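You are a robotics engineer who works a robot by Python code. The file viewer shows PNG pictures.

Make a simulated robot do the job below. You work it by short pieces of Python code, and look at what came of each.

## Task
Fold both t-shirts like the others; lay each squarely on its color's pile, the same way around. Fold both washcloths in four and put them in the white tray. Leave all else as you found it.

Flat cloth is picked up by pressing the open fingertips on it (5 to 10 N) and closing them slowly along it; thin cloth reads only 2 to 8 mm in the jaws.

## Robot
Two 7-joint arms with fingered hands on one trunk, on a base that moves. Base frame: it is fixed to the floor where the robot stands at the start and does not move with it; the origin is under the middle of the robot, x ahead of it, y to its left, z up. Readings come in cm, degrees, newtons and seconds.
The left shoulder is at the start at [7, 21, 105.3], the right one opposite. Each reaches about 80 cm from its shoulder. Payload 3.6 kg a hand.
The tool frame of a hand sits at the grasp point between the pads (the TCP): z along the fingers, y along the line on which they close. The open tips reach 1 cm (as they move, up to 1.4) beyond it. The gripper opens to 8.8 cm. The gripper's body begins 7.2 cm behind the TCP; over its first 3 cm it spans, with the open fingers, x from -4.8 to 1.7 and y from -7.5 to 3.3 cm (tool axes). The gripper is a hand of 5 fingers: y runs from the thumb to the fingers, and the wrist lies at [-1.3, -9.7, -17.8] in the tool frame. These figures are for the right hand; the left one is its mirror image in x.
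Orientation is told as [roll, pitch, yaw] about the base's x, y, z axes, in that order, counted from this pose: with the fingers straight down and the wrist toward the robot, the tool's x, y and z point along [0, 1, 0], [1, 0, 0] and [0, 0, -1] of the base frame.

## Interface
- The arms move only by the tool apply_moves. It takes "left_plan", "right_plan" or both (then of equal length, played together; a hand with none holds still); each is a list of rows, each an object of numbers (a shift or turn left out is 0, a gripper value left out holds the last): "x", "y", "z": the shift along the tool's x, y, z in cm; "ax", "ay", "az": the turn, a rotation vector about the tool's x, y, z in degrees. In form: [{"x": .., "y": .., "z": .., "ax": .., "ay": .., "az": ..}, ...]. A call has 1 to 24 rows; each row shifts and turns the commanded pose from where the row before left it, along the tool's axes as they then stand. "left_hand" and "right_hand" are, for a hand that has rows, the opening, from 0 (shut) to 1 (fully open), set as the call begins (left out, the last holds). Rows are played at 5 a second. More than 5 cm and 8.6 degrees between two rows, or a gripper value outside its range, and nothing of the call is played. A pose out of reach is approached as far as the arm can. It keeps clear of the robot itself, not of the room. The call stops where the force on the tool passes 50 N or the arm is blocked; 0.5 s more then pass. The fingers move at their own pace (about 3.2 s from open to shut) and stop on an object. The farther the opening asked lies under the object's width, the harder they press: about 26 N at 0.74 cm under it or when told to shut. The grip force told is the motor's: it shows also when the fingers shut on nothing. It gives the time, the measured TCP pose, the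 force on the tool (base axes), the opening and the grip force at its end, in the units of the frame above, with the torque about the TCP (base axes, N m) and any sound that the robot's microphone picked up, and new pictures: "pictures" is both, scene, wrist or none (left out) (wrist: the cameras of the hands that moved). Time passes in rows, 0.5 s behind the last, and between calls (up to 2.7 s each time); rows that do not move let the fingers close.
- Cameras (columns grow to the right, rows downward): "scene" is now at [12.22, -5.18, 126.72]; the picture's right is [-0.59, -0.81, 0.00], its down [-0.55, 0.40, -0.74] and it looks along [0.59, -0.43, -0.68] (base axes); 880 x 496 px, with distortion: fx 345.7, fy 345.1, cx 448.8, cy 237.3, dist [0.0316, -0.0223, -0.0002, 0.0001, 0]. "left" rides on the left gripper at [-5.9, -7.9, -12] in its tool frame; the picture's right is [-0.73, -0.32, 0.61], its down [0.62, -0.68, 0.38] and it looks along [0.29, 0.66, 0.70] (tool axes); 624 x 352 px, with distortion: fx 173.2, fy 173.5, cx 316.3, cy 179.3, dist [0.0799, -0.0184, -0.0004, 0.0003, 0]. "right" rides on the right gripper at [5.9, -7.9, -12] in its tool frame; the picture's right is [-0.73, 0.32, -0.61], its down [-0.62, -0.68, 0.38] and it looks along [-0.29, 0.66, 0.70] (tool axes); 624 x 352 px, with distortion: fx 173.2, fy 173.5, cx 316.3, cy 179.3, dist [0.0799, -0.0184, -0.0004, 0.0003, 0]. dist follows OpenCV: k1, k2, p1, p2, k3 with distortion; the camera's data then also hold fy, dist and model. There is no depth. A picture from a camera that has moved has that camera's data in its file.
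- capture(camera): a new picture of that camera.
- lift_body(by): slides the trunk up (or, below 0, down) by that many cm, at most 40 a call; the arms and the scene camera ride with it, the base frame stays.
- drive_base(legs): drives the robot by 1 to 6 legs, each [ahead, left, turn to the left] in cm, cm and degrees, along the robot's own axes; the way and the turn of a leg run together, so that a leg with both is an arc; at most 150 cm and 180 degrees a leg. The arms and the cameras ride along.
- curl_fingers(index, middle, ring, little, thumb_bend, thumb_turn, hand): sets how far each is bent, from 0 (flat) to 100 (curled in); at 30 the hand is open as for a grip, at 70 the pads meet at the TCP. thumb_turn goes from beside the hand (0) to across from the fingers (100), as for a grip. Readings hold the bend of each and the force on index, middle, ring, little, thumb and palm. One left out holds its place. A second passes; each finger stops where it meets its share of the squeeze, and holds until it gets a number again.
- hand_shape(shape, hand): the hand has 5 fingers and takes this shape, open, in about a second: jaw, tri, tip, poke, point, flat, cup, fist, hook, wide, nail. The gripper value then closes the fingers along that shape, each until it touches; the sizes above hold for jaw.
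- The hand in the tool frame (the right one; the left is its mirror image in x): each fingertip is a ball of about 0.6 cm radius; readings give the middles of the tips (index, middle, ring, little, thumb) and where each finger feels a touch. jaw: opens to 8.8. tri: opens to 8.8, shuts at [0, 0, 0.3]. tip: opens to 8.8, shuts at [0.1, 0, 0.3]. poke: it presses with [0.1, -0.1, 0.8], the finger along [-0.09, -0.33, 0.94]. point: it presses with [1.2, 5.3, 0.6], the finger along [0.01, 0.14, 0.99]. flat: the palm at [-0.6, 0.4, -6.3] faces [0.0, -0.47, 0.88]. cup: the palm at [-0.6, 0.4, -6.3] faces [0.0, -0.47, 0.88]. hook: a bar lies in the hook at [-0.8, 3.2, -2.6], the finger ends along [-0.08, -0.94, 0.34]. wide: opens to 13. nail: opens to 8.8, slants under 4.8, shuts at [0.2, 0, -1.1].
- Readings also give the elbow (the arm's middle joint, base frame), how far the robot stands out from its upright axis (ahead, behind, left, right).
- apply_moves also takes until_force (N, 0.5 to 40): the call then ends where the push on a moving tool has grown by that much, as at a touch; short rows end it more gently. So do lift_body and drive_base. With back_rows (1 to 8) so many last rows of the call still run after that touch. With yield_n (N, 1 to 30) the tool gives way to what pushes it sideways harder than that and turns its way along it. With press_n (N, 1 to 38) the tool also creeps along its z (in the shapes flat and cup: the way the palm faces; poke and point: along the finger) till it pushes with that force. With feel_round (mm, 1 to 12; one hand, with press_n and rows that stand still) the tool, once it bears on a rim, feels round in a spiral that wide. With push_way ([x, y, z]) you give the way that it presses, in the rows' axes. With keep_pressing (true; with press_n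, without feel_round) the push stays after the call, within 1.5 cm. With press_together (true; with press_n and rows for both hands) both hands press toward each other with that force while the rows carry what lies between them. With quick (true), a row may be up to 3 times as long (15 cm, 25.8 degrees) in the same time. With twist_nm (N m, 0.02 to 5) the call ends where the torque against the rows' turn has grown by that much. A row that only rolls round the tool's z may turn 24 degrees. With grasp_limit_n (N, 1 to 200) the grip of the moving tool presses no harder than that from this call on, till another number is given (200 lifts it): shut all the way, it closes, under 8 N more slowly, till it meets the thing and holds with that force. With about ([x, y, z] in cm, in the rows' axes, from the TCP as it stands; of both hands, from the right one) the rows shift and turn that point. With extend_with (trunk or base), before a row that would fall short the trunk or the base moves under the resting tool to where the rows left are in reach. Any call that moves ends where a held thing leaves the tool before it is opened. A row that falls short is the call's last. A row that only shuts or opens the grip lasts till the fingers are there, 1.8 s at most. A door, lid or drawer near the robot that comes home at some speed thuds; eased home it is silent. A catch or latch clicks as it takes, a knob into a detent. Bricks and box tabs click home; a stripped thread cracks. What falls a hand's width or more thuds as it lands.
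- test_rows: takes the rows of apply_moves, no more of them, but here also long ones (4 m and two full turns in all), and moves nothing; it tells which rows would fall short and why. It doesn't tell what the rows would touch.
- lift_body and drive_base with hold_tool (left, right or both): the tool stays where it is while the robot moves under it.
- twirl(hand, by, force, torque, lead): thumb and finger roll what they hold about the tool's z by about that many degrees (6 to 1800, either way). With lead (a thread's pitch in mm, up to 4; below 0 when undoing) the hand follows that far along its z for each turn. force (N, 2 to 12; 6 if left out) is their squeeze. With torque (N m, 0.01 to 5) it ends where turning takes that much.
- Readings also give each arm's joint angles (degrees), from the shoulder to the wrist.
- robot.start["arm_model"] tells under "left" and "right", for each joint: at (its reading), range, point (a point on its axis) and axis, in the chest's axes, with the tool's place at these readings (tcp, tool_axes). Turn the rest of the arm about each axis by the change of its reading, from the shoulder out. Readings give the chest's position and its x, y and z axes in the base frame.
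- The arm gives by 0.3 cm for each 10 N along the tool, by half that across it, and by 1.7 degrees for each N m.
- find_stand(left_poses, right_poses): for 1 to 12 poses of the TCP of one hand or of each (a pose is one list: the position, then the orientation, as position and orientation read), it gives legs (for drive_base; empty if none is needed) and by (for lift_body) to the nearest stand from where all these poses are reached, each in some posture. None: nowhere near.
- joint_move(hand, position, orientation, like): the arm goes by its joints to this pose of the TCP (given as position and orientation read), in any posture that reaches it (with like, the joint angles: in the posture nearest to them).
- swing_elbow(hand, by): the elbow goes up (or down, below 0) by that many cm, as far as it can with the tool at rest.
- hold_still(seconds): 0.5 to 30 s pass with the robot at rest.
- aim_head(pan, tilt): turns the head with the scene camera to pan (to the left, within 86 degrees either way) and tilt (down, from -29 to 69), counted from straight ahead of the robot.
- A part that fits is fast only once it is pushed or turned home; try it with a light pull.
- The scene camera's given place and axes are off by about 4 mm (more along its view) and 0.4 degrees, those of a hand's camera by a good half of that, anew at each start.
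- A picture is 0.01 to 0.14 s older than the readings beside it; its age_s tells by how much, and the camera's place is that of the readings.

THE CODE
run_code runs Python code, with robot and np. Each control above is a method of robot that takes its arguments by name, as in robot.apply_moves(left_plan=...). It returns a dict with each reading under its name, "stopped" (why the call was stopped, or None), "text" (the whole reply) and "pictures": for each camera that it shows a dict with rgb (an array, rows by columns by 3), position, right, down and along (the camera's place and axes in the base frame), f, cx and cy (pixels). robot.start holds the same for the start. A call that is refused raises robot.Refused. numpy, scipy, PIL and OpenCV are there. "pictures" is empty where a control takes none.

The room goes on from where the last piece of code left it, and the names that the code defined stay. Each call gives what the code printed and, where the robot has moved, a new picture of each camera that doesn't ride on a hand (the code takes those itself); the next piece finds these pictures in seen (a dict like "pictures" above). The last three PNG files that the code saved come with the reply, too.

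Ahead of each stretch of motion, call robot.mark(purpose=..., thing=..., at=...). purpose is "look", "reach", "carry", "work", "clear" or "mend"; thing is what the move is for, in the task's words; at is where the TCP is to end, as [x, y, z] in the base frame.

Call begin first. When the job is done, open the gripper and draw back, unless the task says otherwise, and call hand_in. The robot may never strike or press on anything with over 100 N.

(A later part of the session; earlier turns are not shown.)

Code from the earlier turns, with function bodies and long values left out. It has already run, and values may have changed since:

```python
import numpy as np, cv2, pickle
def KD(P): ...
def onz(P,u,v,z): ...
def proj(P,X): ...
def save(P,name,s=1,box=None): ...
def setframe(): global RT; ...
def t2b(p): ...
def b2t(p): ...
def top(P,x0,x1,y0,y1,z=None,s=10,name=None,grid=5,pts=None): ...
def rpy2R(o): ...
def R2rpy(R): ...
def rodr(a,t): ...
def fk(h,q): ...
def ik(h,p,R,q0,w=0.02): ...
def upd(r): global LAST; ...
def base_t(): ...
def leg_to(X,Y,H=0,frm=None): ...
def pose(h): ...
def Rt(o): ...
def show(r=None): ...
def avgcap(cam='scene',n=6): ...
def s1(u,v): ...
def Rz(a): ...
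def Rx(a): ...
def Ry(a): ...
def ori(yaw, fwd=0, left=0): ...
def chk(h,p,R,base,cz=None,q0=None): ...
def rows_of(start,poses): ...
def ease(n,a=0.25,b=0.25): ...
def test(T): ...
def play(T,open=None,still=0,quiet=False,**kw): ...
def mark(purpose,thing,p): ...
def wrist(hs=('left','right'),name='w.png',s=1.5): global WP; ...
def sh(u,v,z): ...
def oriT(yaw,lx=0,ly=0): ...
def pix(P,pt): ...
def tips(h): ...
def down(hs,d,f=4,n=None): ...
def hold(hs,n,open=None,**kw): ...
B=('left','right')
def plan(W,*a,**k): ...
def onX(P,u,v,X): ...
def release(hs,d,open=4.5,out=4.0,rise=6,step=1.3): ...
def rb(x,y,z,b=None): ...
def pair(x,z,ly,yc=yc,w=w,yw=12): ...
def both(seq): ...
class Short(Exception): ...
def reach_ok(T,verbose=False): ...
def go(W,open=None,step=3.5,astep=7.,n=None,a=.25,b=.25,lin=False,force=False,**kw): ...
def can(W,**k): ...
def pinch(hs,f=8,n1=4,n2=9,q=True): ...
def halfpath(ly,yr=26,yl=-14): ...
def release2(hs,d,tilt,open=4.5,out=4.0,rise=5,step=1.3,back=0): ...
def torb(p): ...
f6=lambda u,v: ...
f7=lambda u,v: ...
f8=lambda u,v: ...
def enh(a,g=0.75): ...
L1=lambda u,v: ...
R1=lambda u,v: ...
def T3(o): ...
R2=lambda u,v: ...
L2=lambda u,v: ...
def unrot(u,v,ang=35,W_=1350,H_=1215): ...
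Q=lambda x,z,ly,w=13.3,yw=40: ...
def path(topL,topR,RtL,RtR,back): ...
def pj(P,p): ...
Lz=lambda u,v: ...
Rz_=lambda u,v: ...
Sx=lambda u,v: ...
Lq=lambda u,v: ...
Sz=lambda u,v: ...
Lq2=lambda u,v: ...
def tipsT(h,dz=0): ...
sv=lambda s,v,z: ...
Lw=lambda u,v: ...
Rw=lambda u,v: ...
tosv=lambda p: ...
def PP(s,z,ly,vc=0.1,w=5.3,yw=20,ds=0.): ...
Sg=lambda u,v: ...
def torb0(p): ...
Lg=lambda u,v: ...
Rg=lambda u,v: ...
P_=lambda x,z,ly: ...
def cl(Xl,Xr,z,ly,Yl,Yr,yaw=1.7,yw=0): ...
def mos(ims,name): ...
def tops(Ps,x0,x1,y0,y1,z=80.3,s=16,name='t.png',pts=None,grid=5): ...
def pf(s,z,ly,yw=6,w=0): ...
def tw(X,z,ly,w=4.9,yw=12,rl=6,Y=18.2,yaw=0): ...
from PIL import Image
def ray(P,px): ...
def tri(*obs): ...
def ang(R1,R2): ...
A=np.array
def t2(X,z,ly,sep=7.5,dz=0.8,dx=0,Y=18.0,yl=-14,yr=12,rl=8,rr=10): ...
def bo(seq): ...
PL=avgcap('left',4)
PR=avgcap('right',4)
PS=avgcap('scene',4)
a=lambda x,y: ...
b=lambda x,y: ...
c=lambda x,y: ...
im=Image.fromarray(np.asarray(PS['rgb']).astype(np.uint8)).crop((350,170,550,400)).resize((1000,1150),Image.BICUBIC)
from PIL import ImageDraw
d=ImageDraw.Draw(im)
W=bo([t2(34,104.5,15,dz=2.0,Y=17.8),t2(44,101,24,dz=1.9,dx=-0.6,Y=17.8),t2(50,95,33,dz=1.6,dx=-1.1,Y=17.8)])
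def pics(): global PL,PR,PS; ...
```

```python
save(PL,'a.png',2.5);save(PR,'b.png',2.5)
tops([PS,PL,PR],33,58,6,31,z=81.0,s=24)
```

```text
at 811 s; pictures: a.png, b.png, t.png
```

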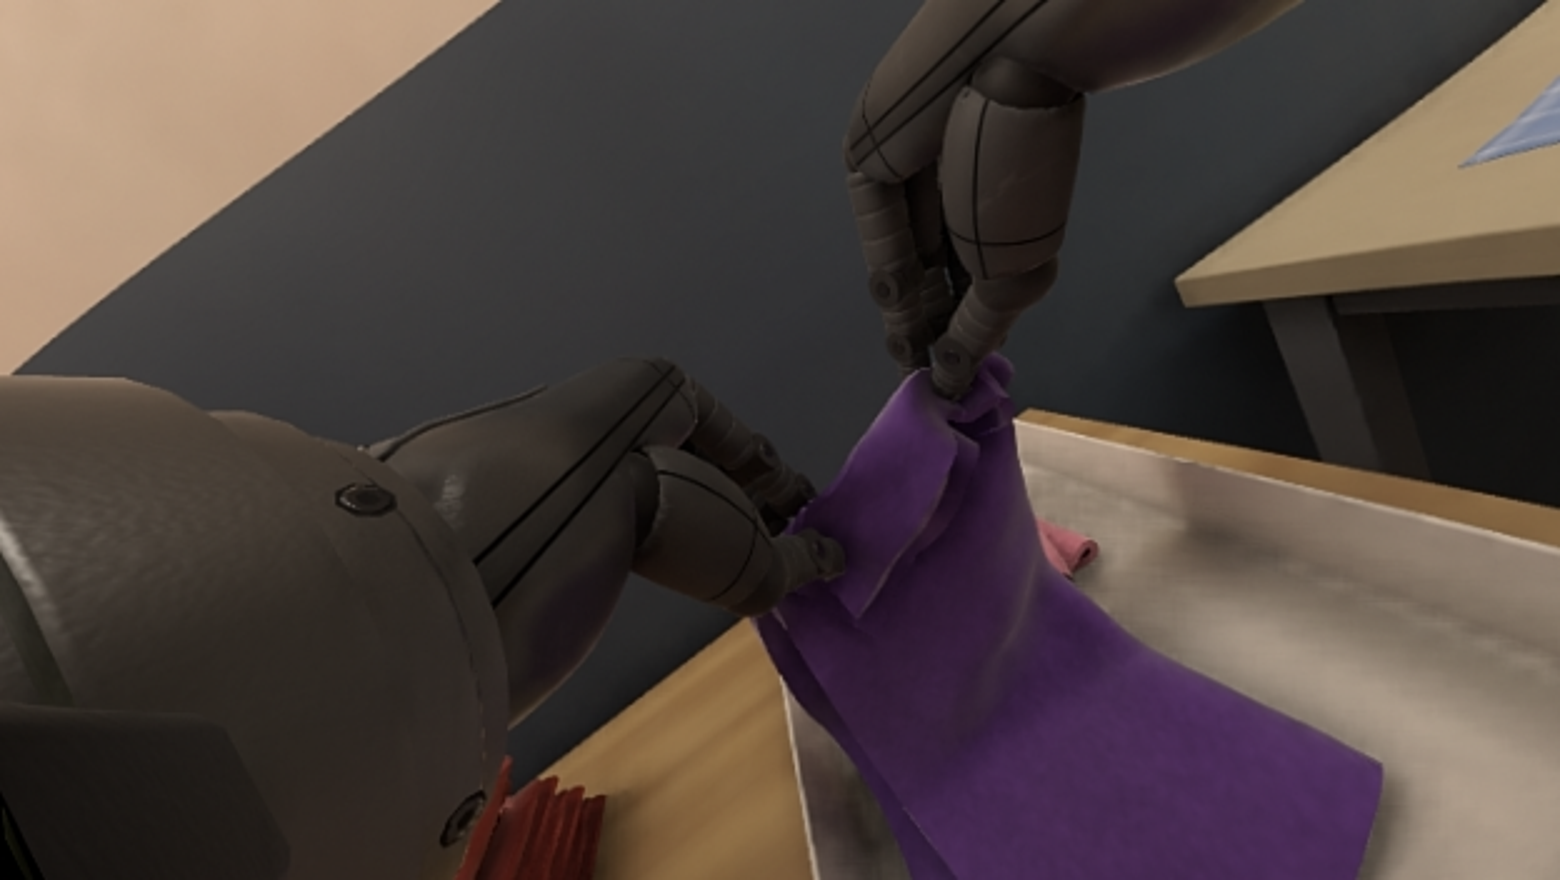

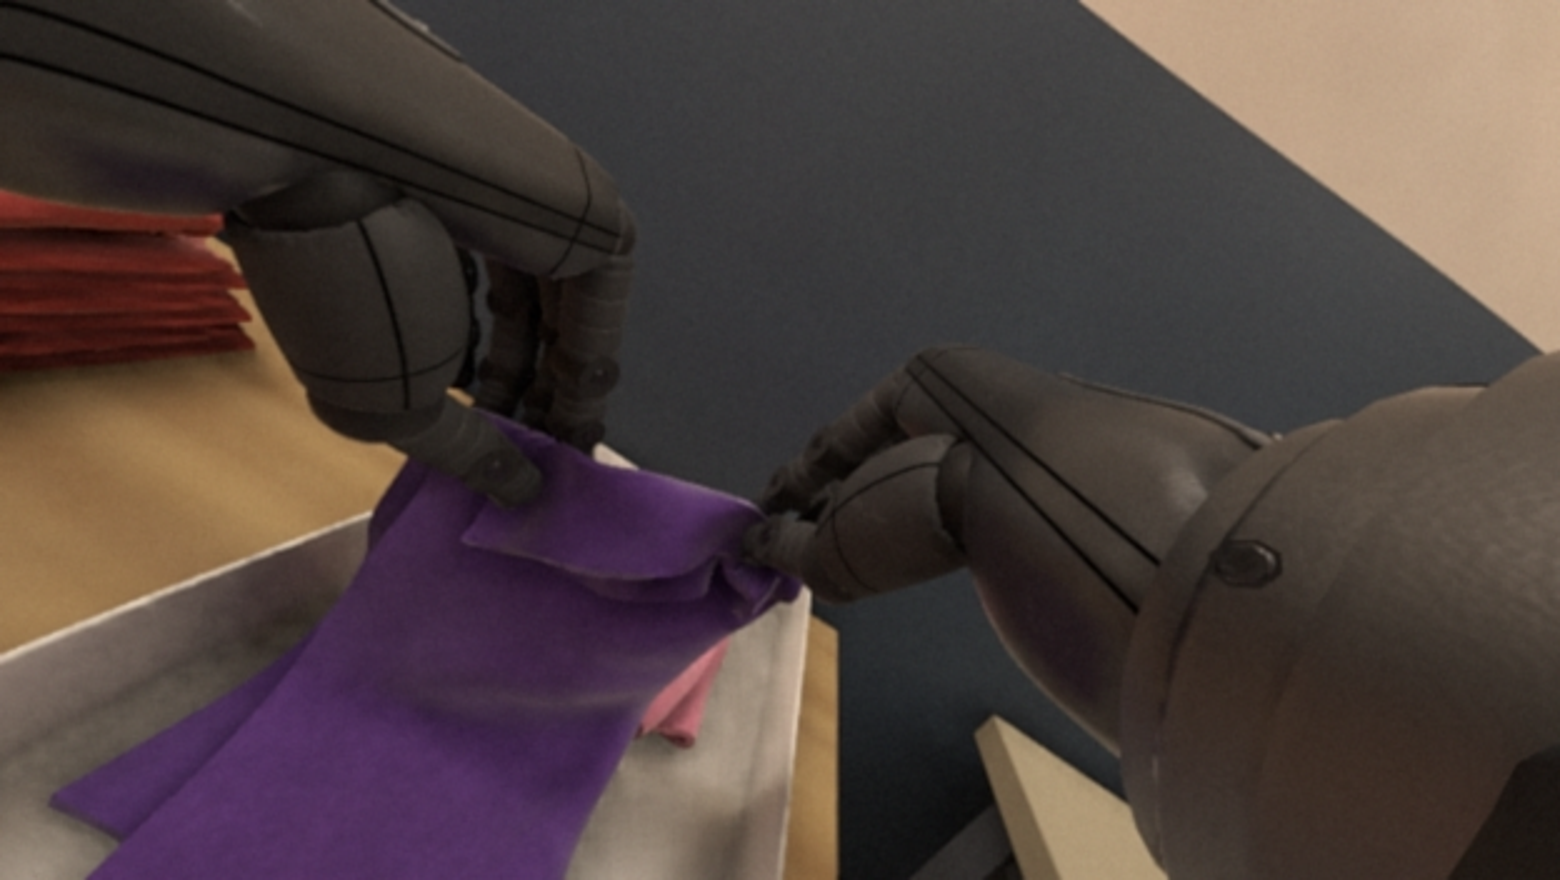

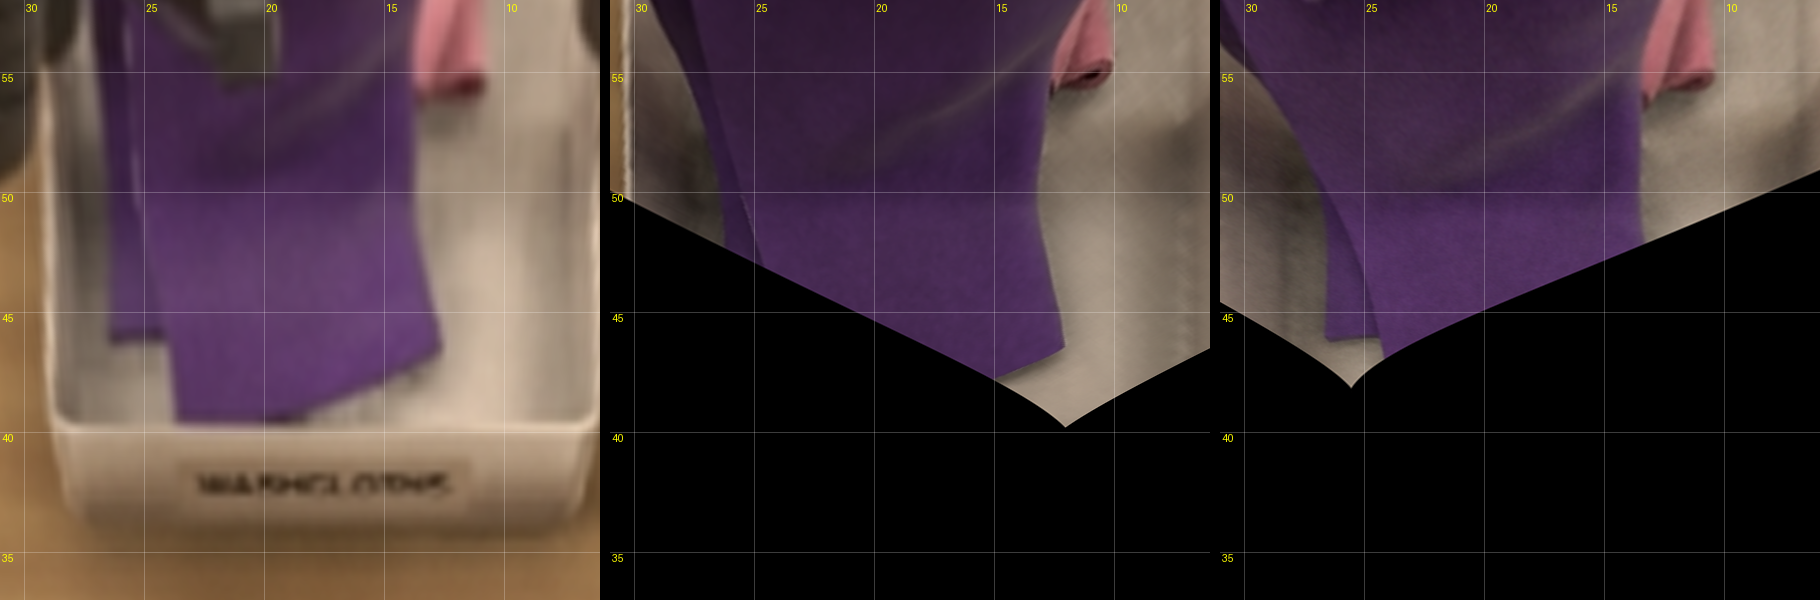

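```python
mark("work","purple washcloth",(43,18.6,84))
W=bo([t2(47.5,94.8,28,dz=1.8,dx=-0.4,Y=18.2,sep=7.4),t2(44.8,94.2,22,dz=1.8,dx=0.3,Y=18.5,sep=7.4)])
r=go(W,step=0.9)
def pics():
    global PL,PR,PS
    PL=avgcap('left',4);PR=avgcap('right',4);PS=avgcap('scene',5)
    save(PL,'a.png',3,(230,100,624,352));save(PR,'b.png',3,(0,100,394,352))
    tops([PS,PL,PR],33,58,6,31,z=81.0,s=24)
pics()
```

```text
t 812.9 stopped None base [-24.9  18.1   0.2] chest z 118.65
  left [44.99 22.23 93.3 ] [ -8.7 -22.2 -10.7] F [-1.3 -0.4  1.5] open 0.0 gf 26.5 ff [0.0, 0.0, 0.0, 0.0, 0.0, 0.1] q [92, 21, -118, 75, 25, -29, 99]
  right [44.67 14.68 95.15] [ 10.7 -21.7   8. ] F [2.  1.4 0.2] open 0.0 gf 26.4 ff [0.0, 0.0, 0.0, 0.0, 0.0, 0.0] q [86, 25, -104, 78, 29, -36, 86]
   ["left joints allow a turn about the tool's z of: [80.0, -50.0]", "right joints allow a turn about the tool's z of: [100.0, -80.0]"]
at 813 s; pictures: scene, a.png, b.png, t.png
```

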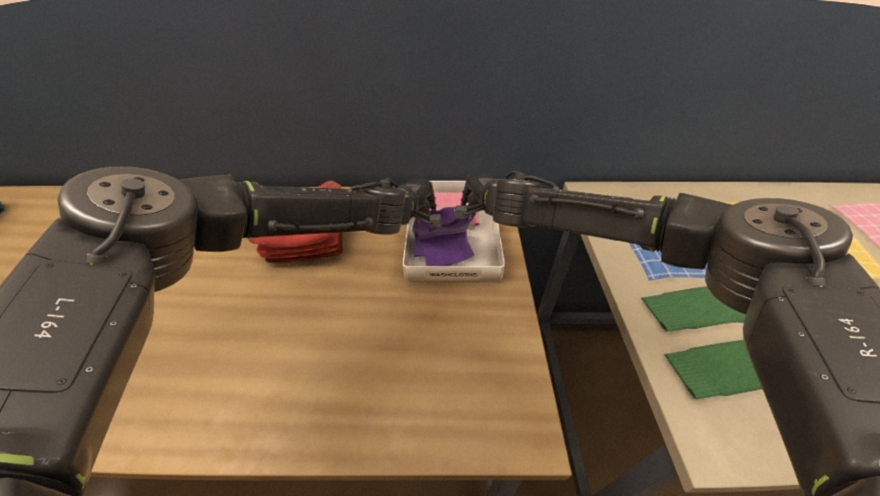

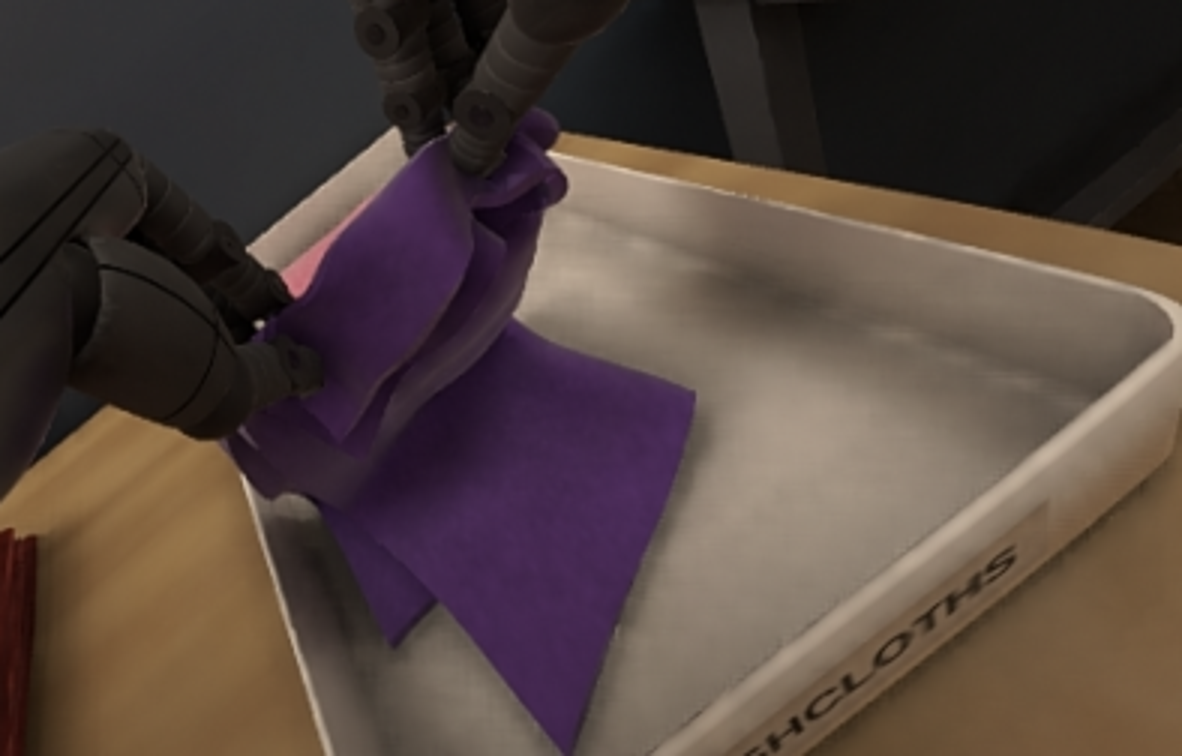

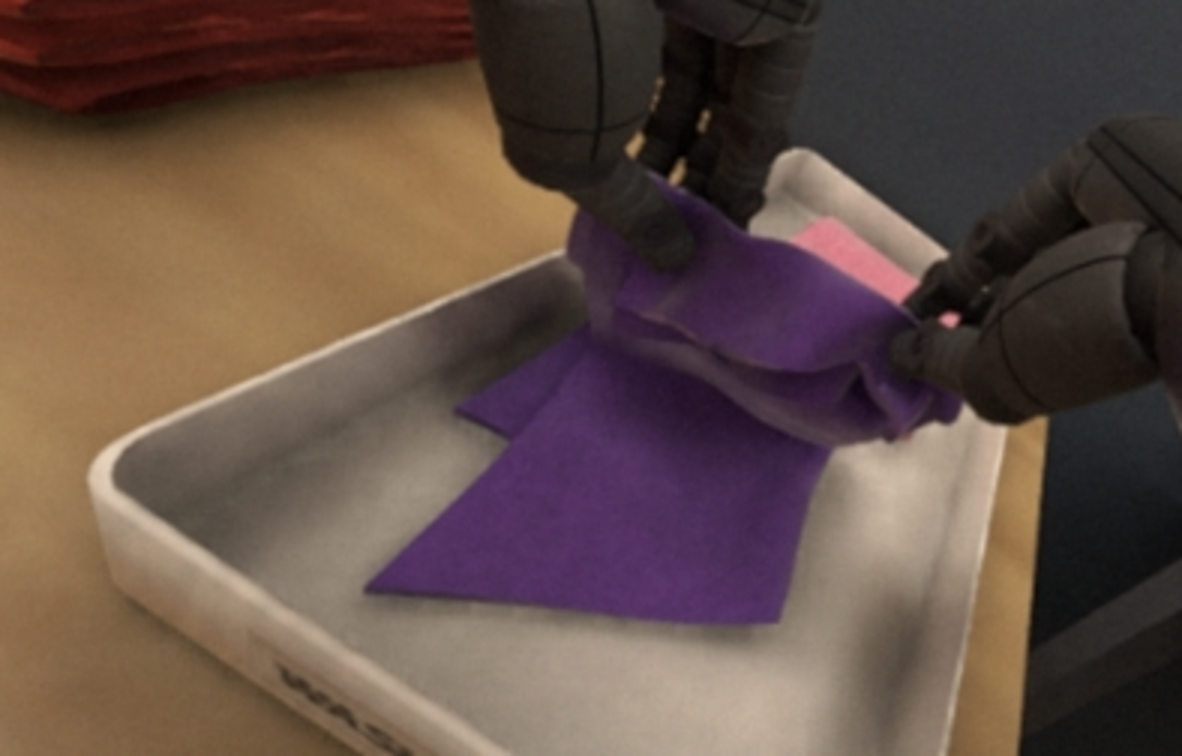

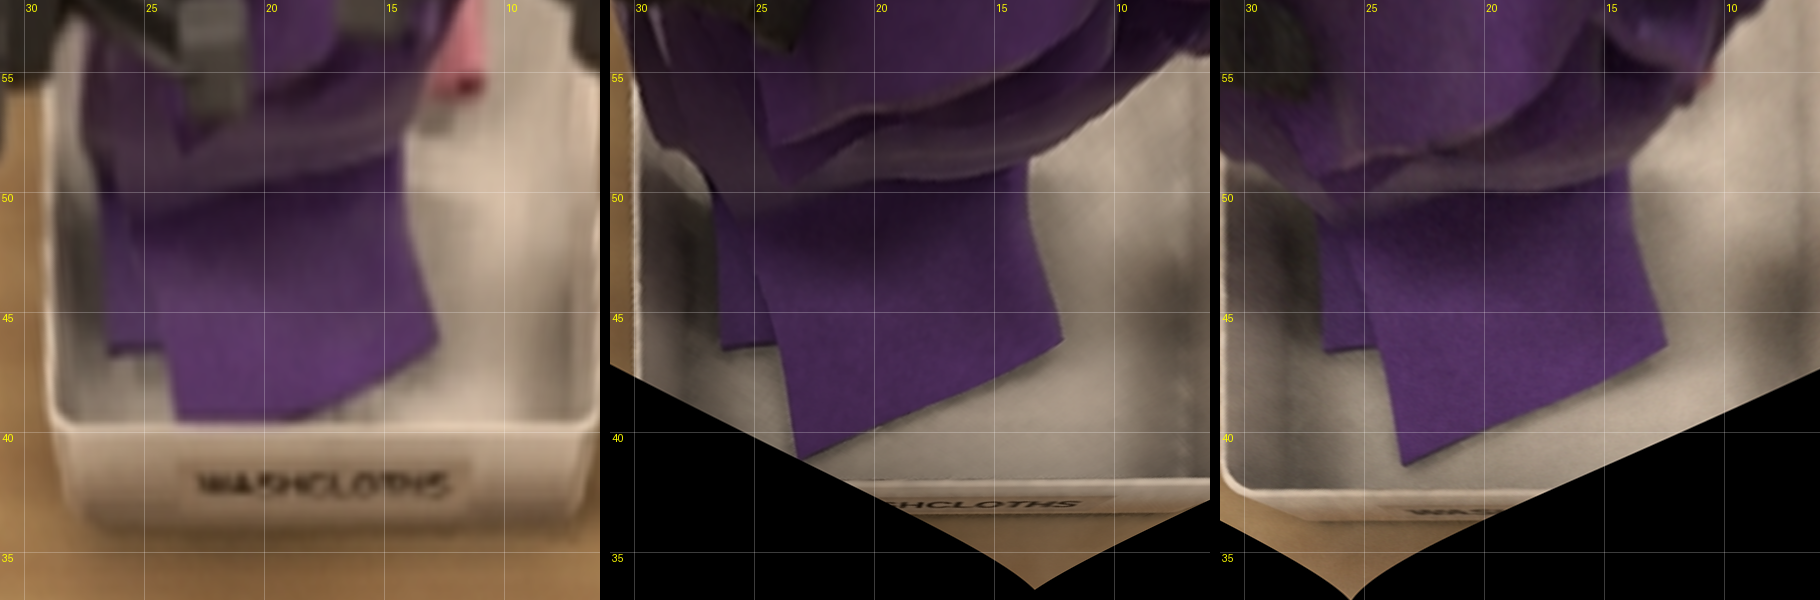

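```python
mark("mend","purple washcloth",(39.2,18.2,102.8))
W=bo([t2(42.5,99.5,20,dz=1.8,dx=0,Y=18.2,sep=7.4),t2(39.2,102.8,18,dz=1.8,dx=0,Y=17.9,sep=7.4)])
r=go(W,step=1.2)
def pics(z=81.0):
    global PL,PR,PS
    PL=avgcap('left',4);PR=avgcap('right',4);PS=avgcap('scene',5)
    save(PL,'a.png',4,(270,130,570,352));save(PR,'b.png',4,(50,130,350,352))
    save(PS,'c.png',7,(385,165,525,305))
pics()
```

```text
t 815.7 stopped None base [-24.9  18.1   0.2] chest z 118.72
  left [ 39.23  21.54 101.91] [ -8.4 -17.8 -11.2] F [-0.4  0.1  0.4] open 0.0 gf 25.9 ff [0.0, 0.0, 0.0, 0.0, 0.1, 0.1] q [109, 25, -122, 94, 43, -37, 94]
  right [ 39.21  14.21 103.7 ] [ 10.7 -17.6   8.8] F [ 1.6  0.9 -0.1] open 0.0 gf 26.0 ff [0.0, 0.0, 0.0, 0.0, 0.0, 0.1] q [99, 32, -104, 96, 45, -46, 81]
   ["left joints allow a turn about the tool's z of: [40.0, -50.0]", "right joints allow a turn about the tool's z of: [110.0, -30.0]"]
at 816 s; pictures: scene, a.png, b.png, c.png
```

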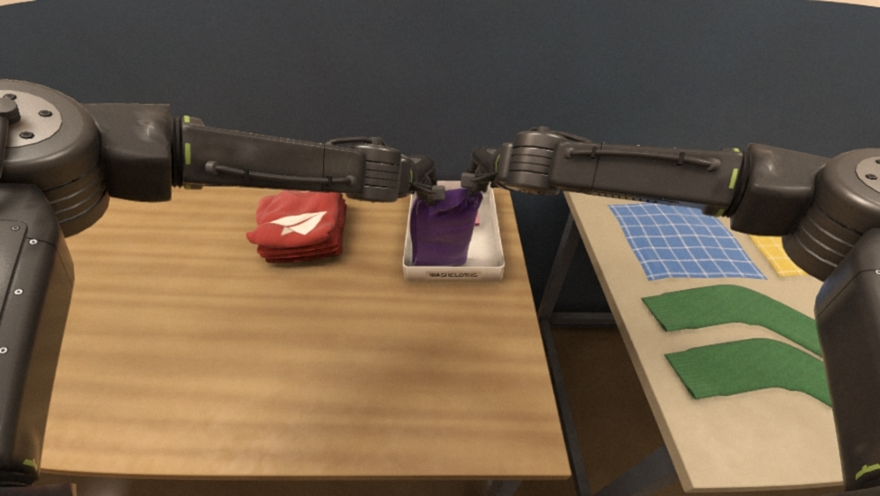

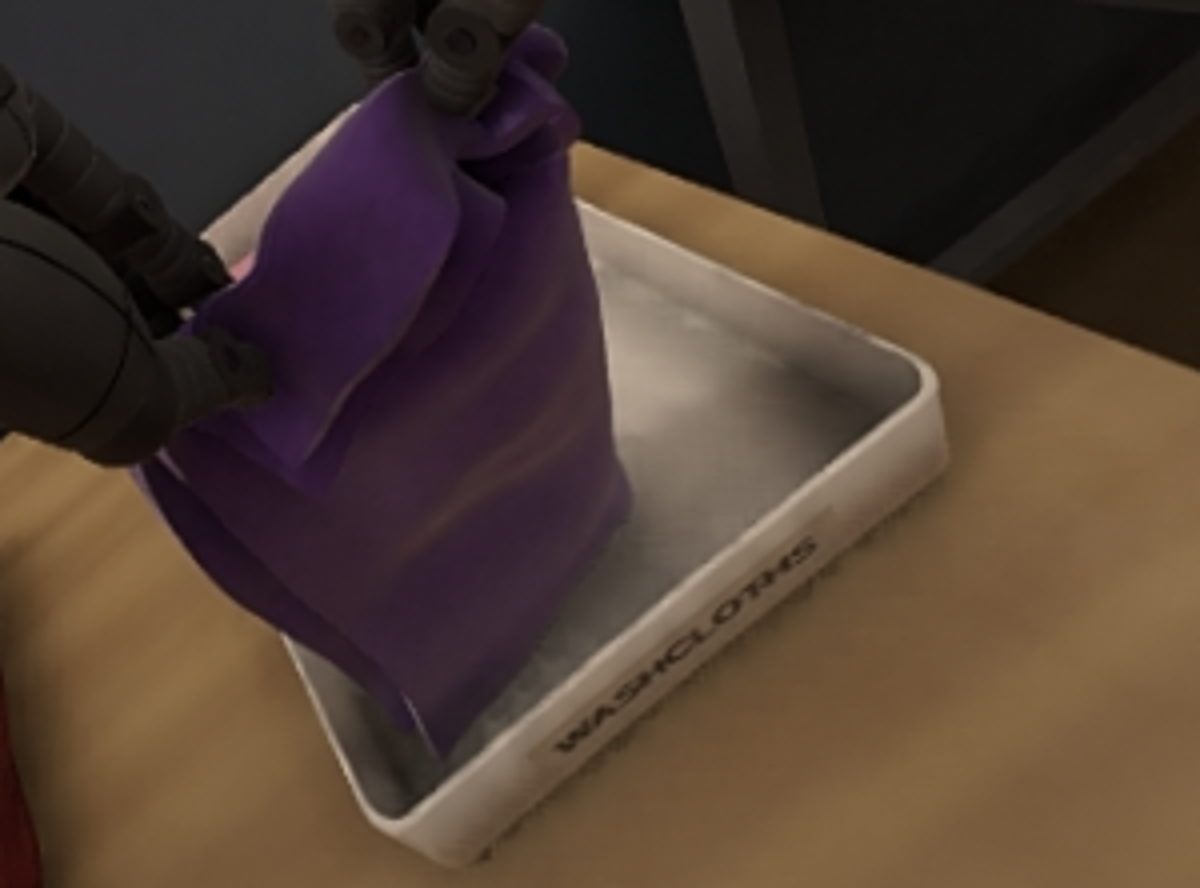

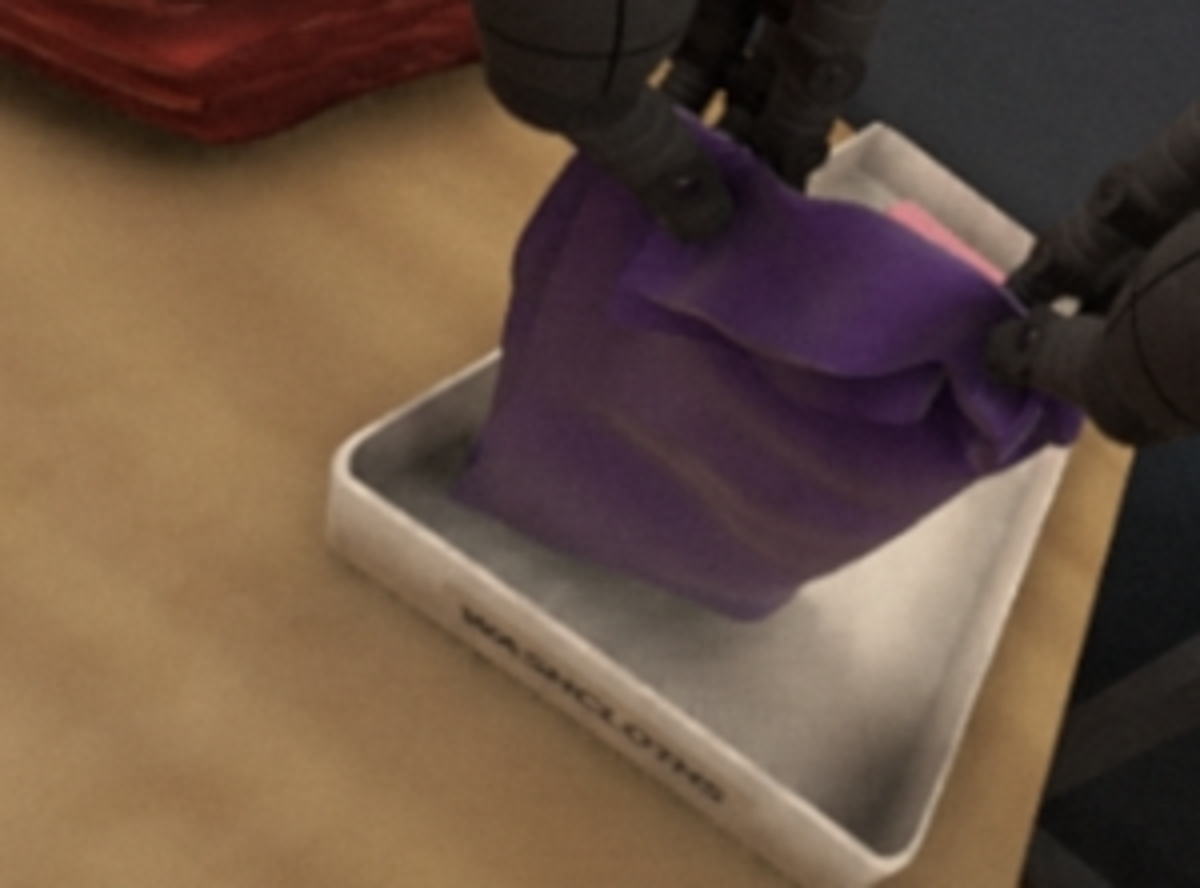

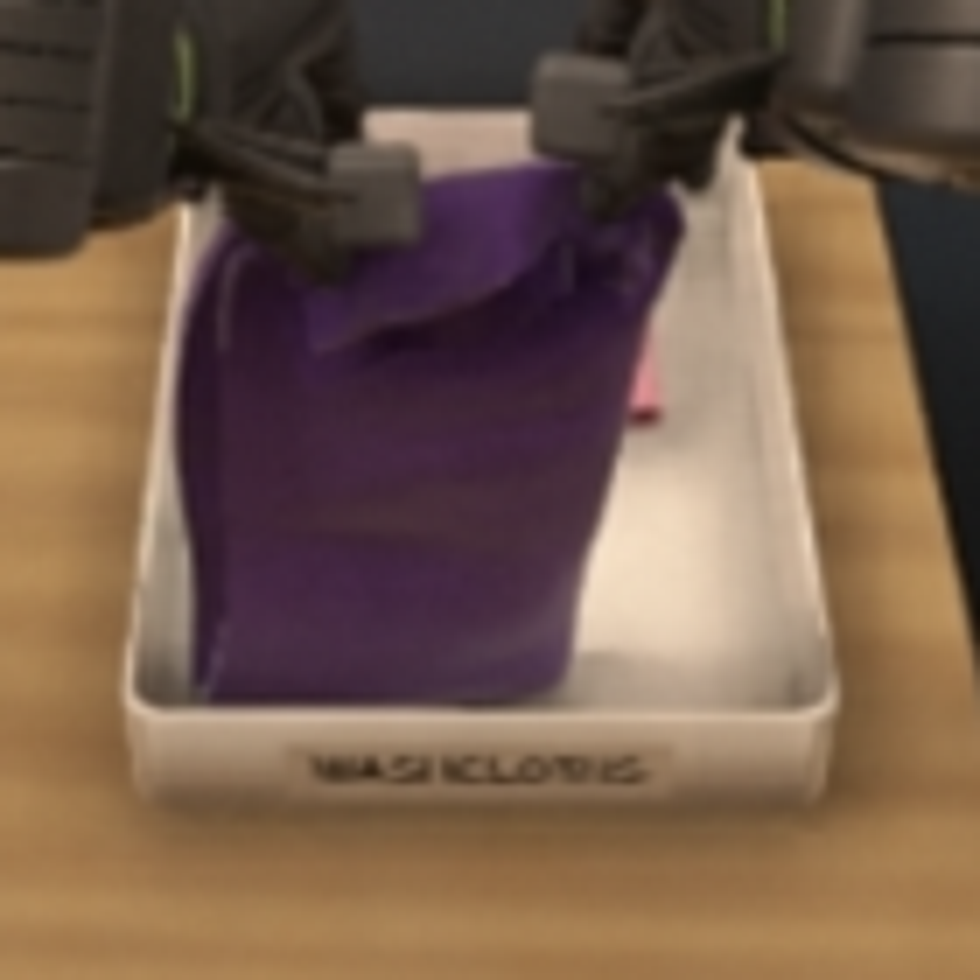

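```python
a=lambda x,y:(270+x/4,130+y/4); b=lambda x,y:(50+x/4,130+y/4); c=lambda x,y:(385+x/7,165+y/7)
print('bot left L',tri((PL,a(443,760)),(PR,b(452,497))))
print('bot left T',tri((PL,a(412,735)),(PR,b(468,467)),(PS,c(194,690))))
print('bot right',tri((PL,a(630,512)),(PR,b(755,620)),(PS,c(560,690))))
save(PL,'a.png',10,(360,220,460,335));save(PR,'b.png',10,(150,220,270,300))
```

```text
bot left L (array([38.4, 25.8, 82.3]), array([0.18, 0.18]))
bot left T (array([39.2, 26.2, 82.9]), array([0.17, 0.11, 0.13]))
bot right (array([41.4, 14.8, 80.5]), array([0.36, 0.27, 0.11]))
at 816 s; pictures: a.png, b.png
```

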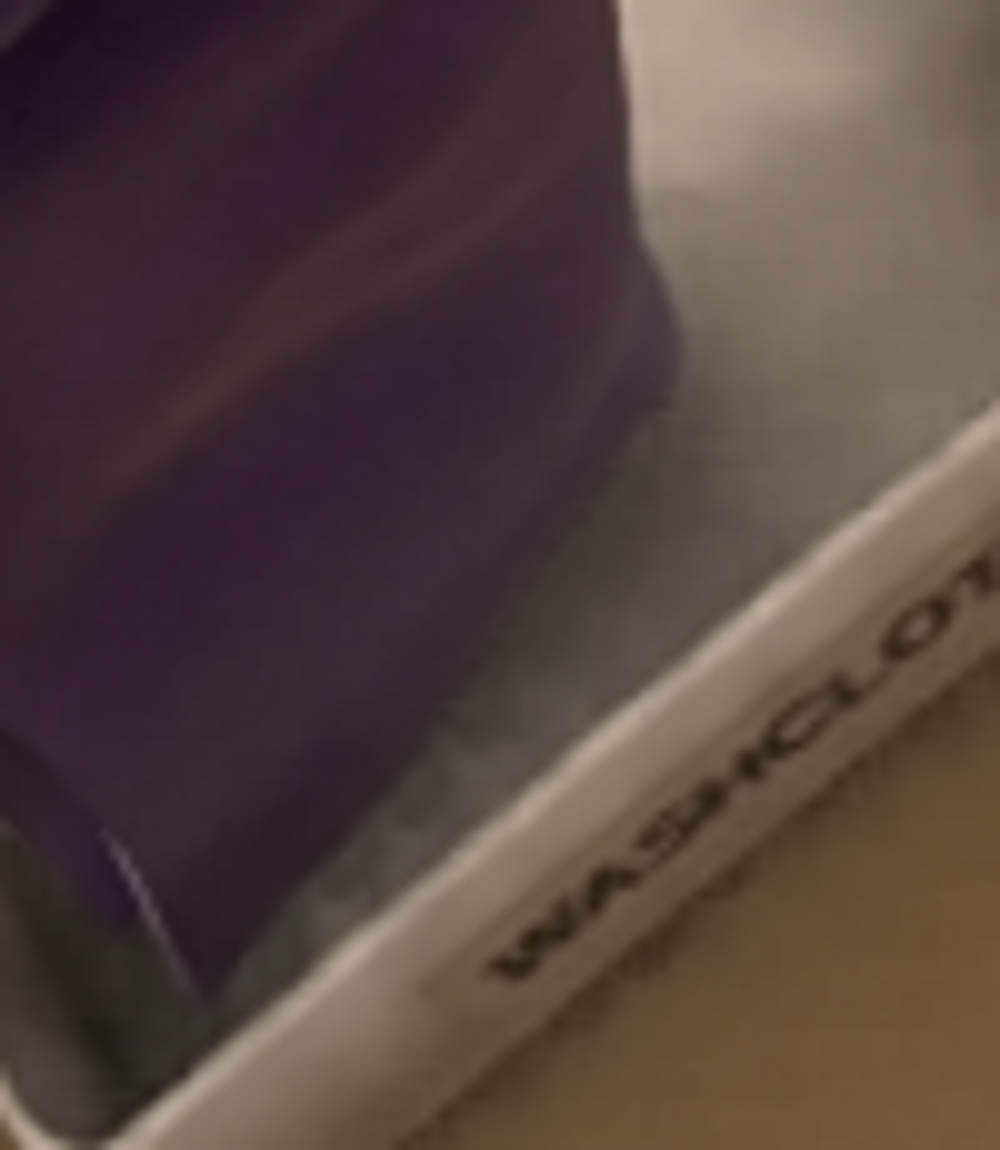

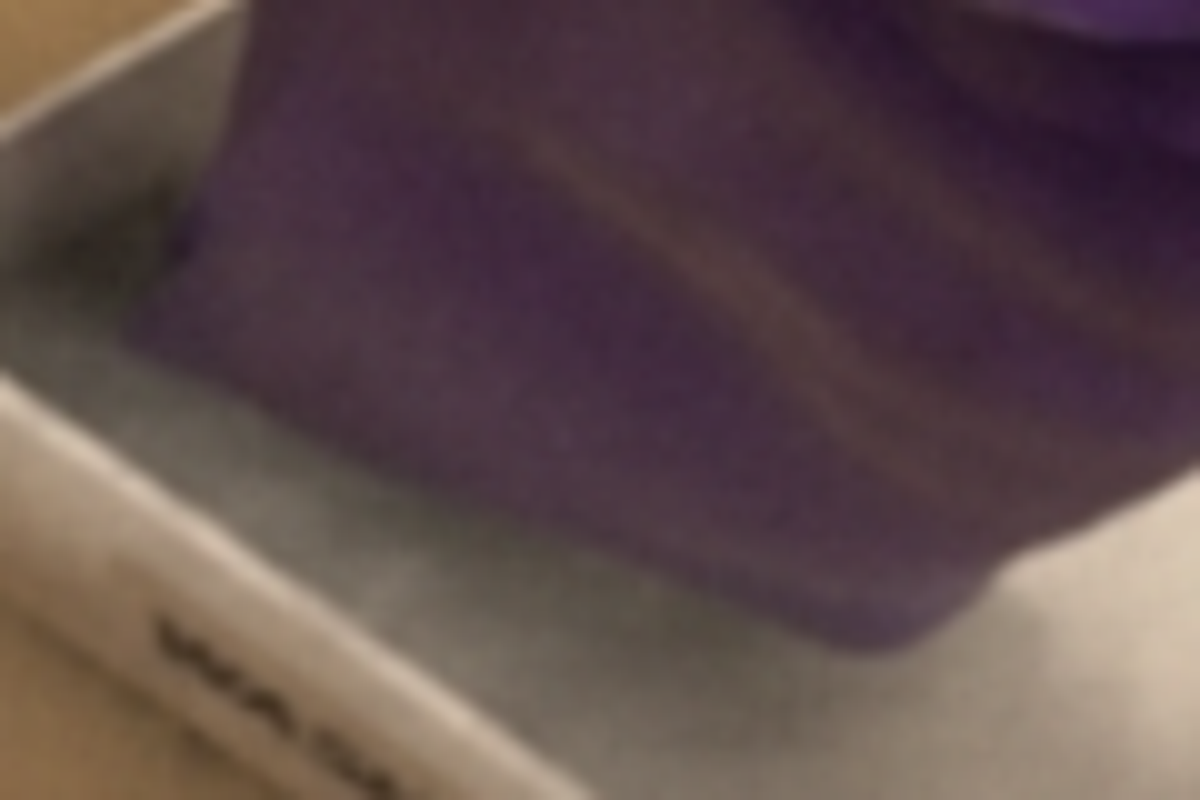

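```python
mark("work","purple washcloth",(43,18.6,84))
W=bo([t2(38.6,103.4,18,dz=2.6,dx=0.3,Y=18.2,sep=7.15),t2(40.2,102.8,19,dz=2.6,dx=-0.3,Y=18.2,sep=7.15),t2(42.6,101.0,21,dz=2.5,dx=-0.8,Y=18.2,sep=7.15),t2(45.2,98.4,25,dz=2.3,dx=-0.8,Y=18.2,sep=7.2)])
r=go(W,step=0.8)
def pics(z=81.0):
    global PL,PR,PS
    PL=avgcap('left',4);PR=avgcap('right',4);PS=avgcap('scene',5)
    save(PL,'a.png',3,(230,100,624,352));save(PR,'b.png',3,(0,100,394,352))
    tops([PS,PL,PR],33,58,6,31,z=z,s=24)
pics()
```

```text
t 819.5 stopped None base [-24.9  18.1   0.2] chest z 118.65
  left [44.78 21.8  97.24] [ -9.  -24.4 -10.4] F [-1.   0.3  1.2] open 0.0 gf 26.0 ff [0.0, 0.1, 0.1, 0.0, 0.0, 0.1] q [96, 22, -118, 80, 26, -32, 100]
  right [45.65 14.64 99.54] [ 11.1 -24.5   7.5] F [1.7 0.6 0.2] open 0.0 gf 26.1 ff [0.1, 0.1, 0.0, 0.0, 0.0, 0.0] q [89, 26, -102, 79, 31, -37, 85]
   ["left joints allow a turn about the tool's z of: [90.0, -40.0]", "right joints allow a turn about the tool's z of: [100.0, -80.0]"]
at 820 s; pictures: scene, a.png, b.png, t.png
```

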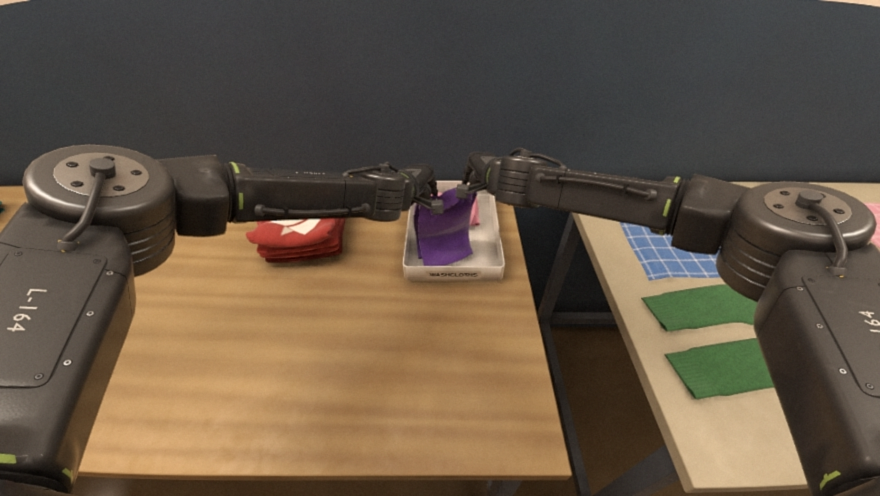

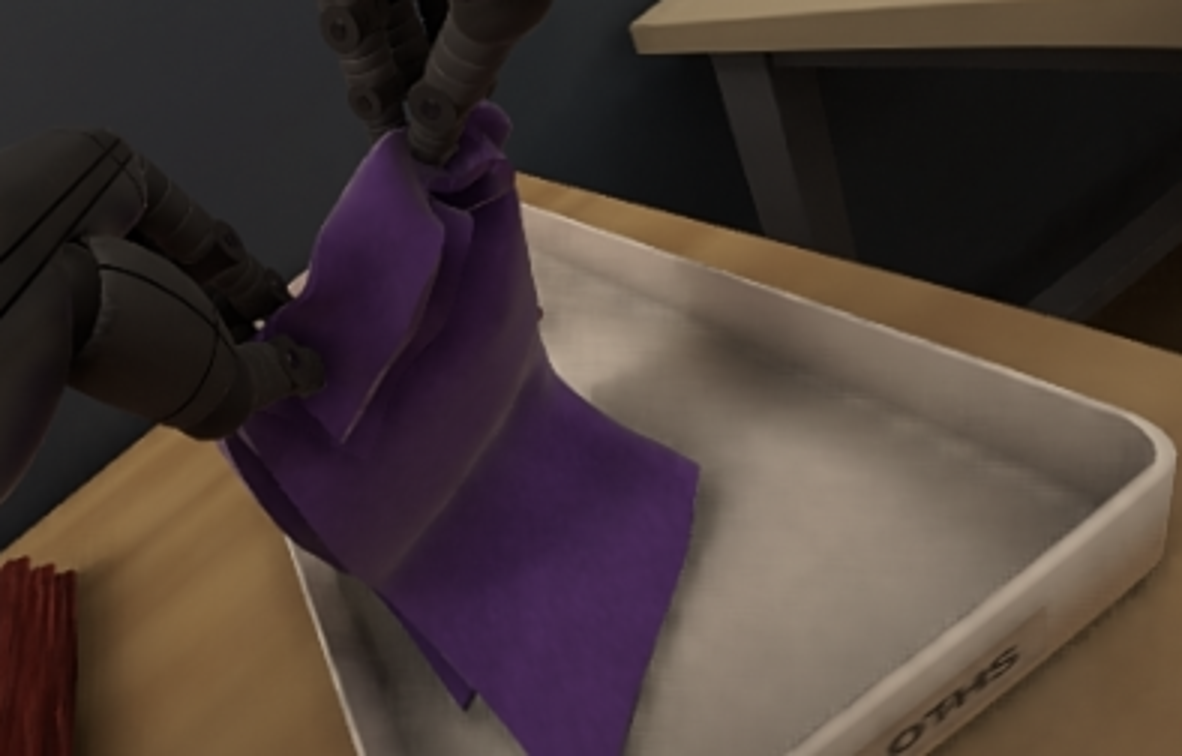

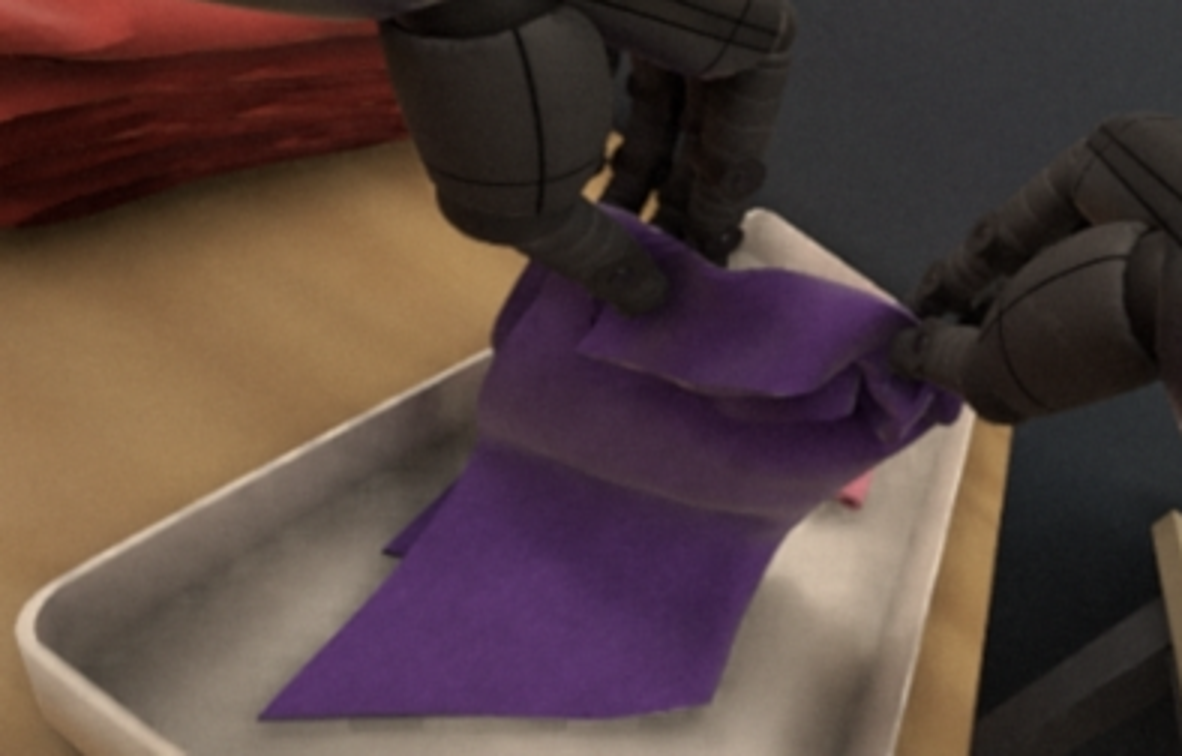

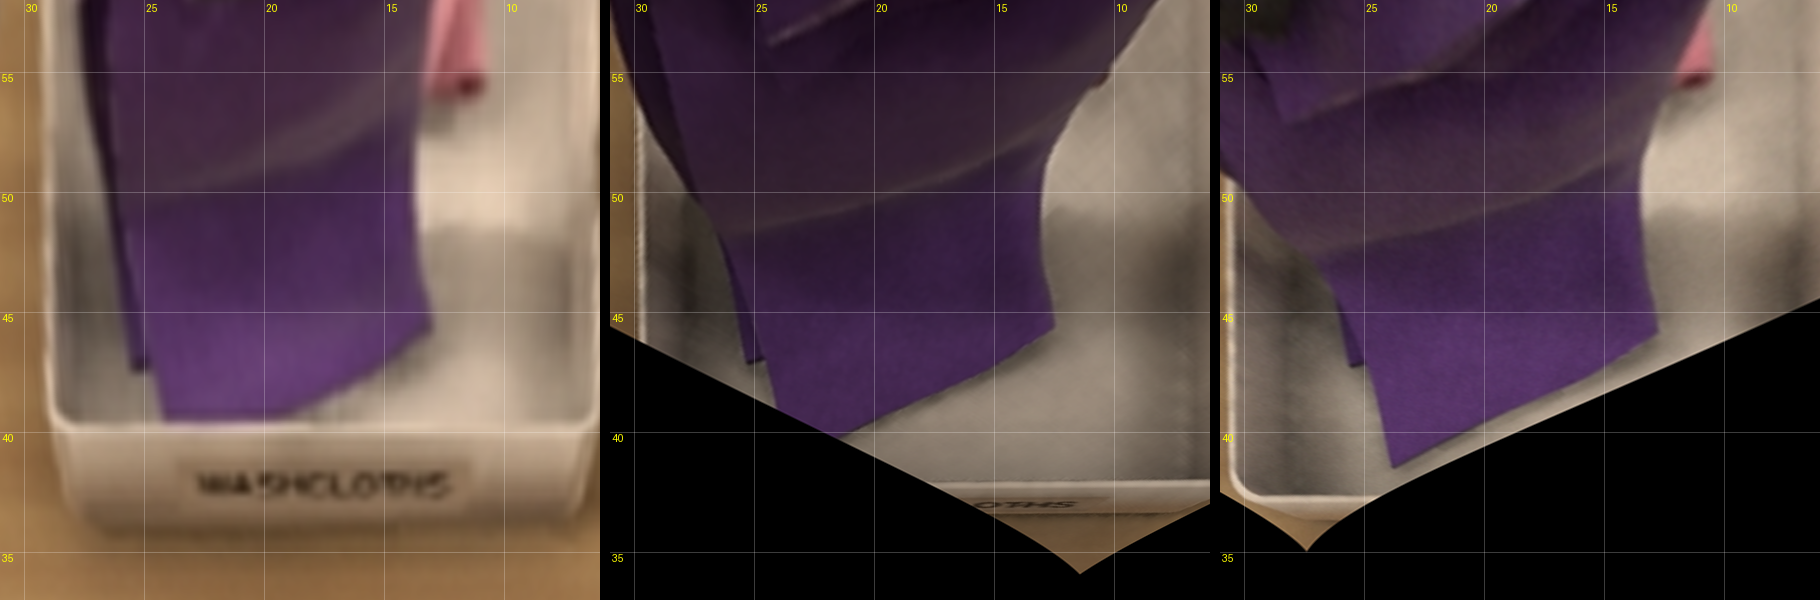

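```python
W=bo([t2(48.4,98.0,30,dz=2.0,dx=0,Y=18.6,sep=7.3),t2(50.8,95.4,34,dz=1.8,dx=0.2,Y=18.8,sep=7.35)])
r=go(W,step=0.9)
pics()
```

```text
t 822.1 stopped None base [-24.9  18.1   0.2] chest z 118.84
  left [50.92 22.54 94.5 ] [ -9.3 -33.6  -8.9] F [-2.   0.2  1.4] open 0.0 gf 26.2 ff [0.1, 0.1, 0.0, 0.0, 0.0, 0.1] q [82, 17, -107, 59, 4, -24, 106]
  right [50.72 15.13 96.3 ] [ 12.2 -33.6   5. ] F [2.3 1.1 1. ] open 0.0 gf 26.5 ff [0.1, 0.1, 0.0, 0.0, 0.0, 0.0] q [78, 18, -96, 62, 8, -30, 96]
   ["left joints allow a turn about the tool's z of: [50.0, -40.0]", "right joints allow a turn about the tool's z of: [80.0, -60.0]"]
at 822 s; pictures: scene, a.png, b.png, t.png
```

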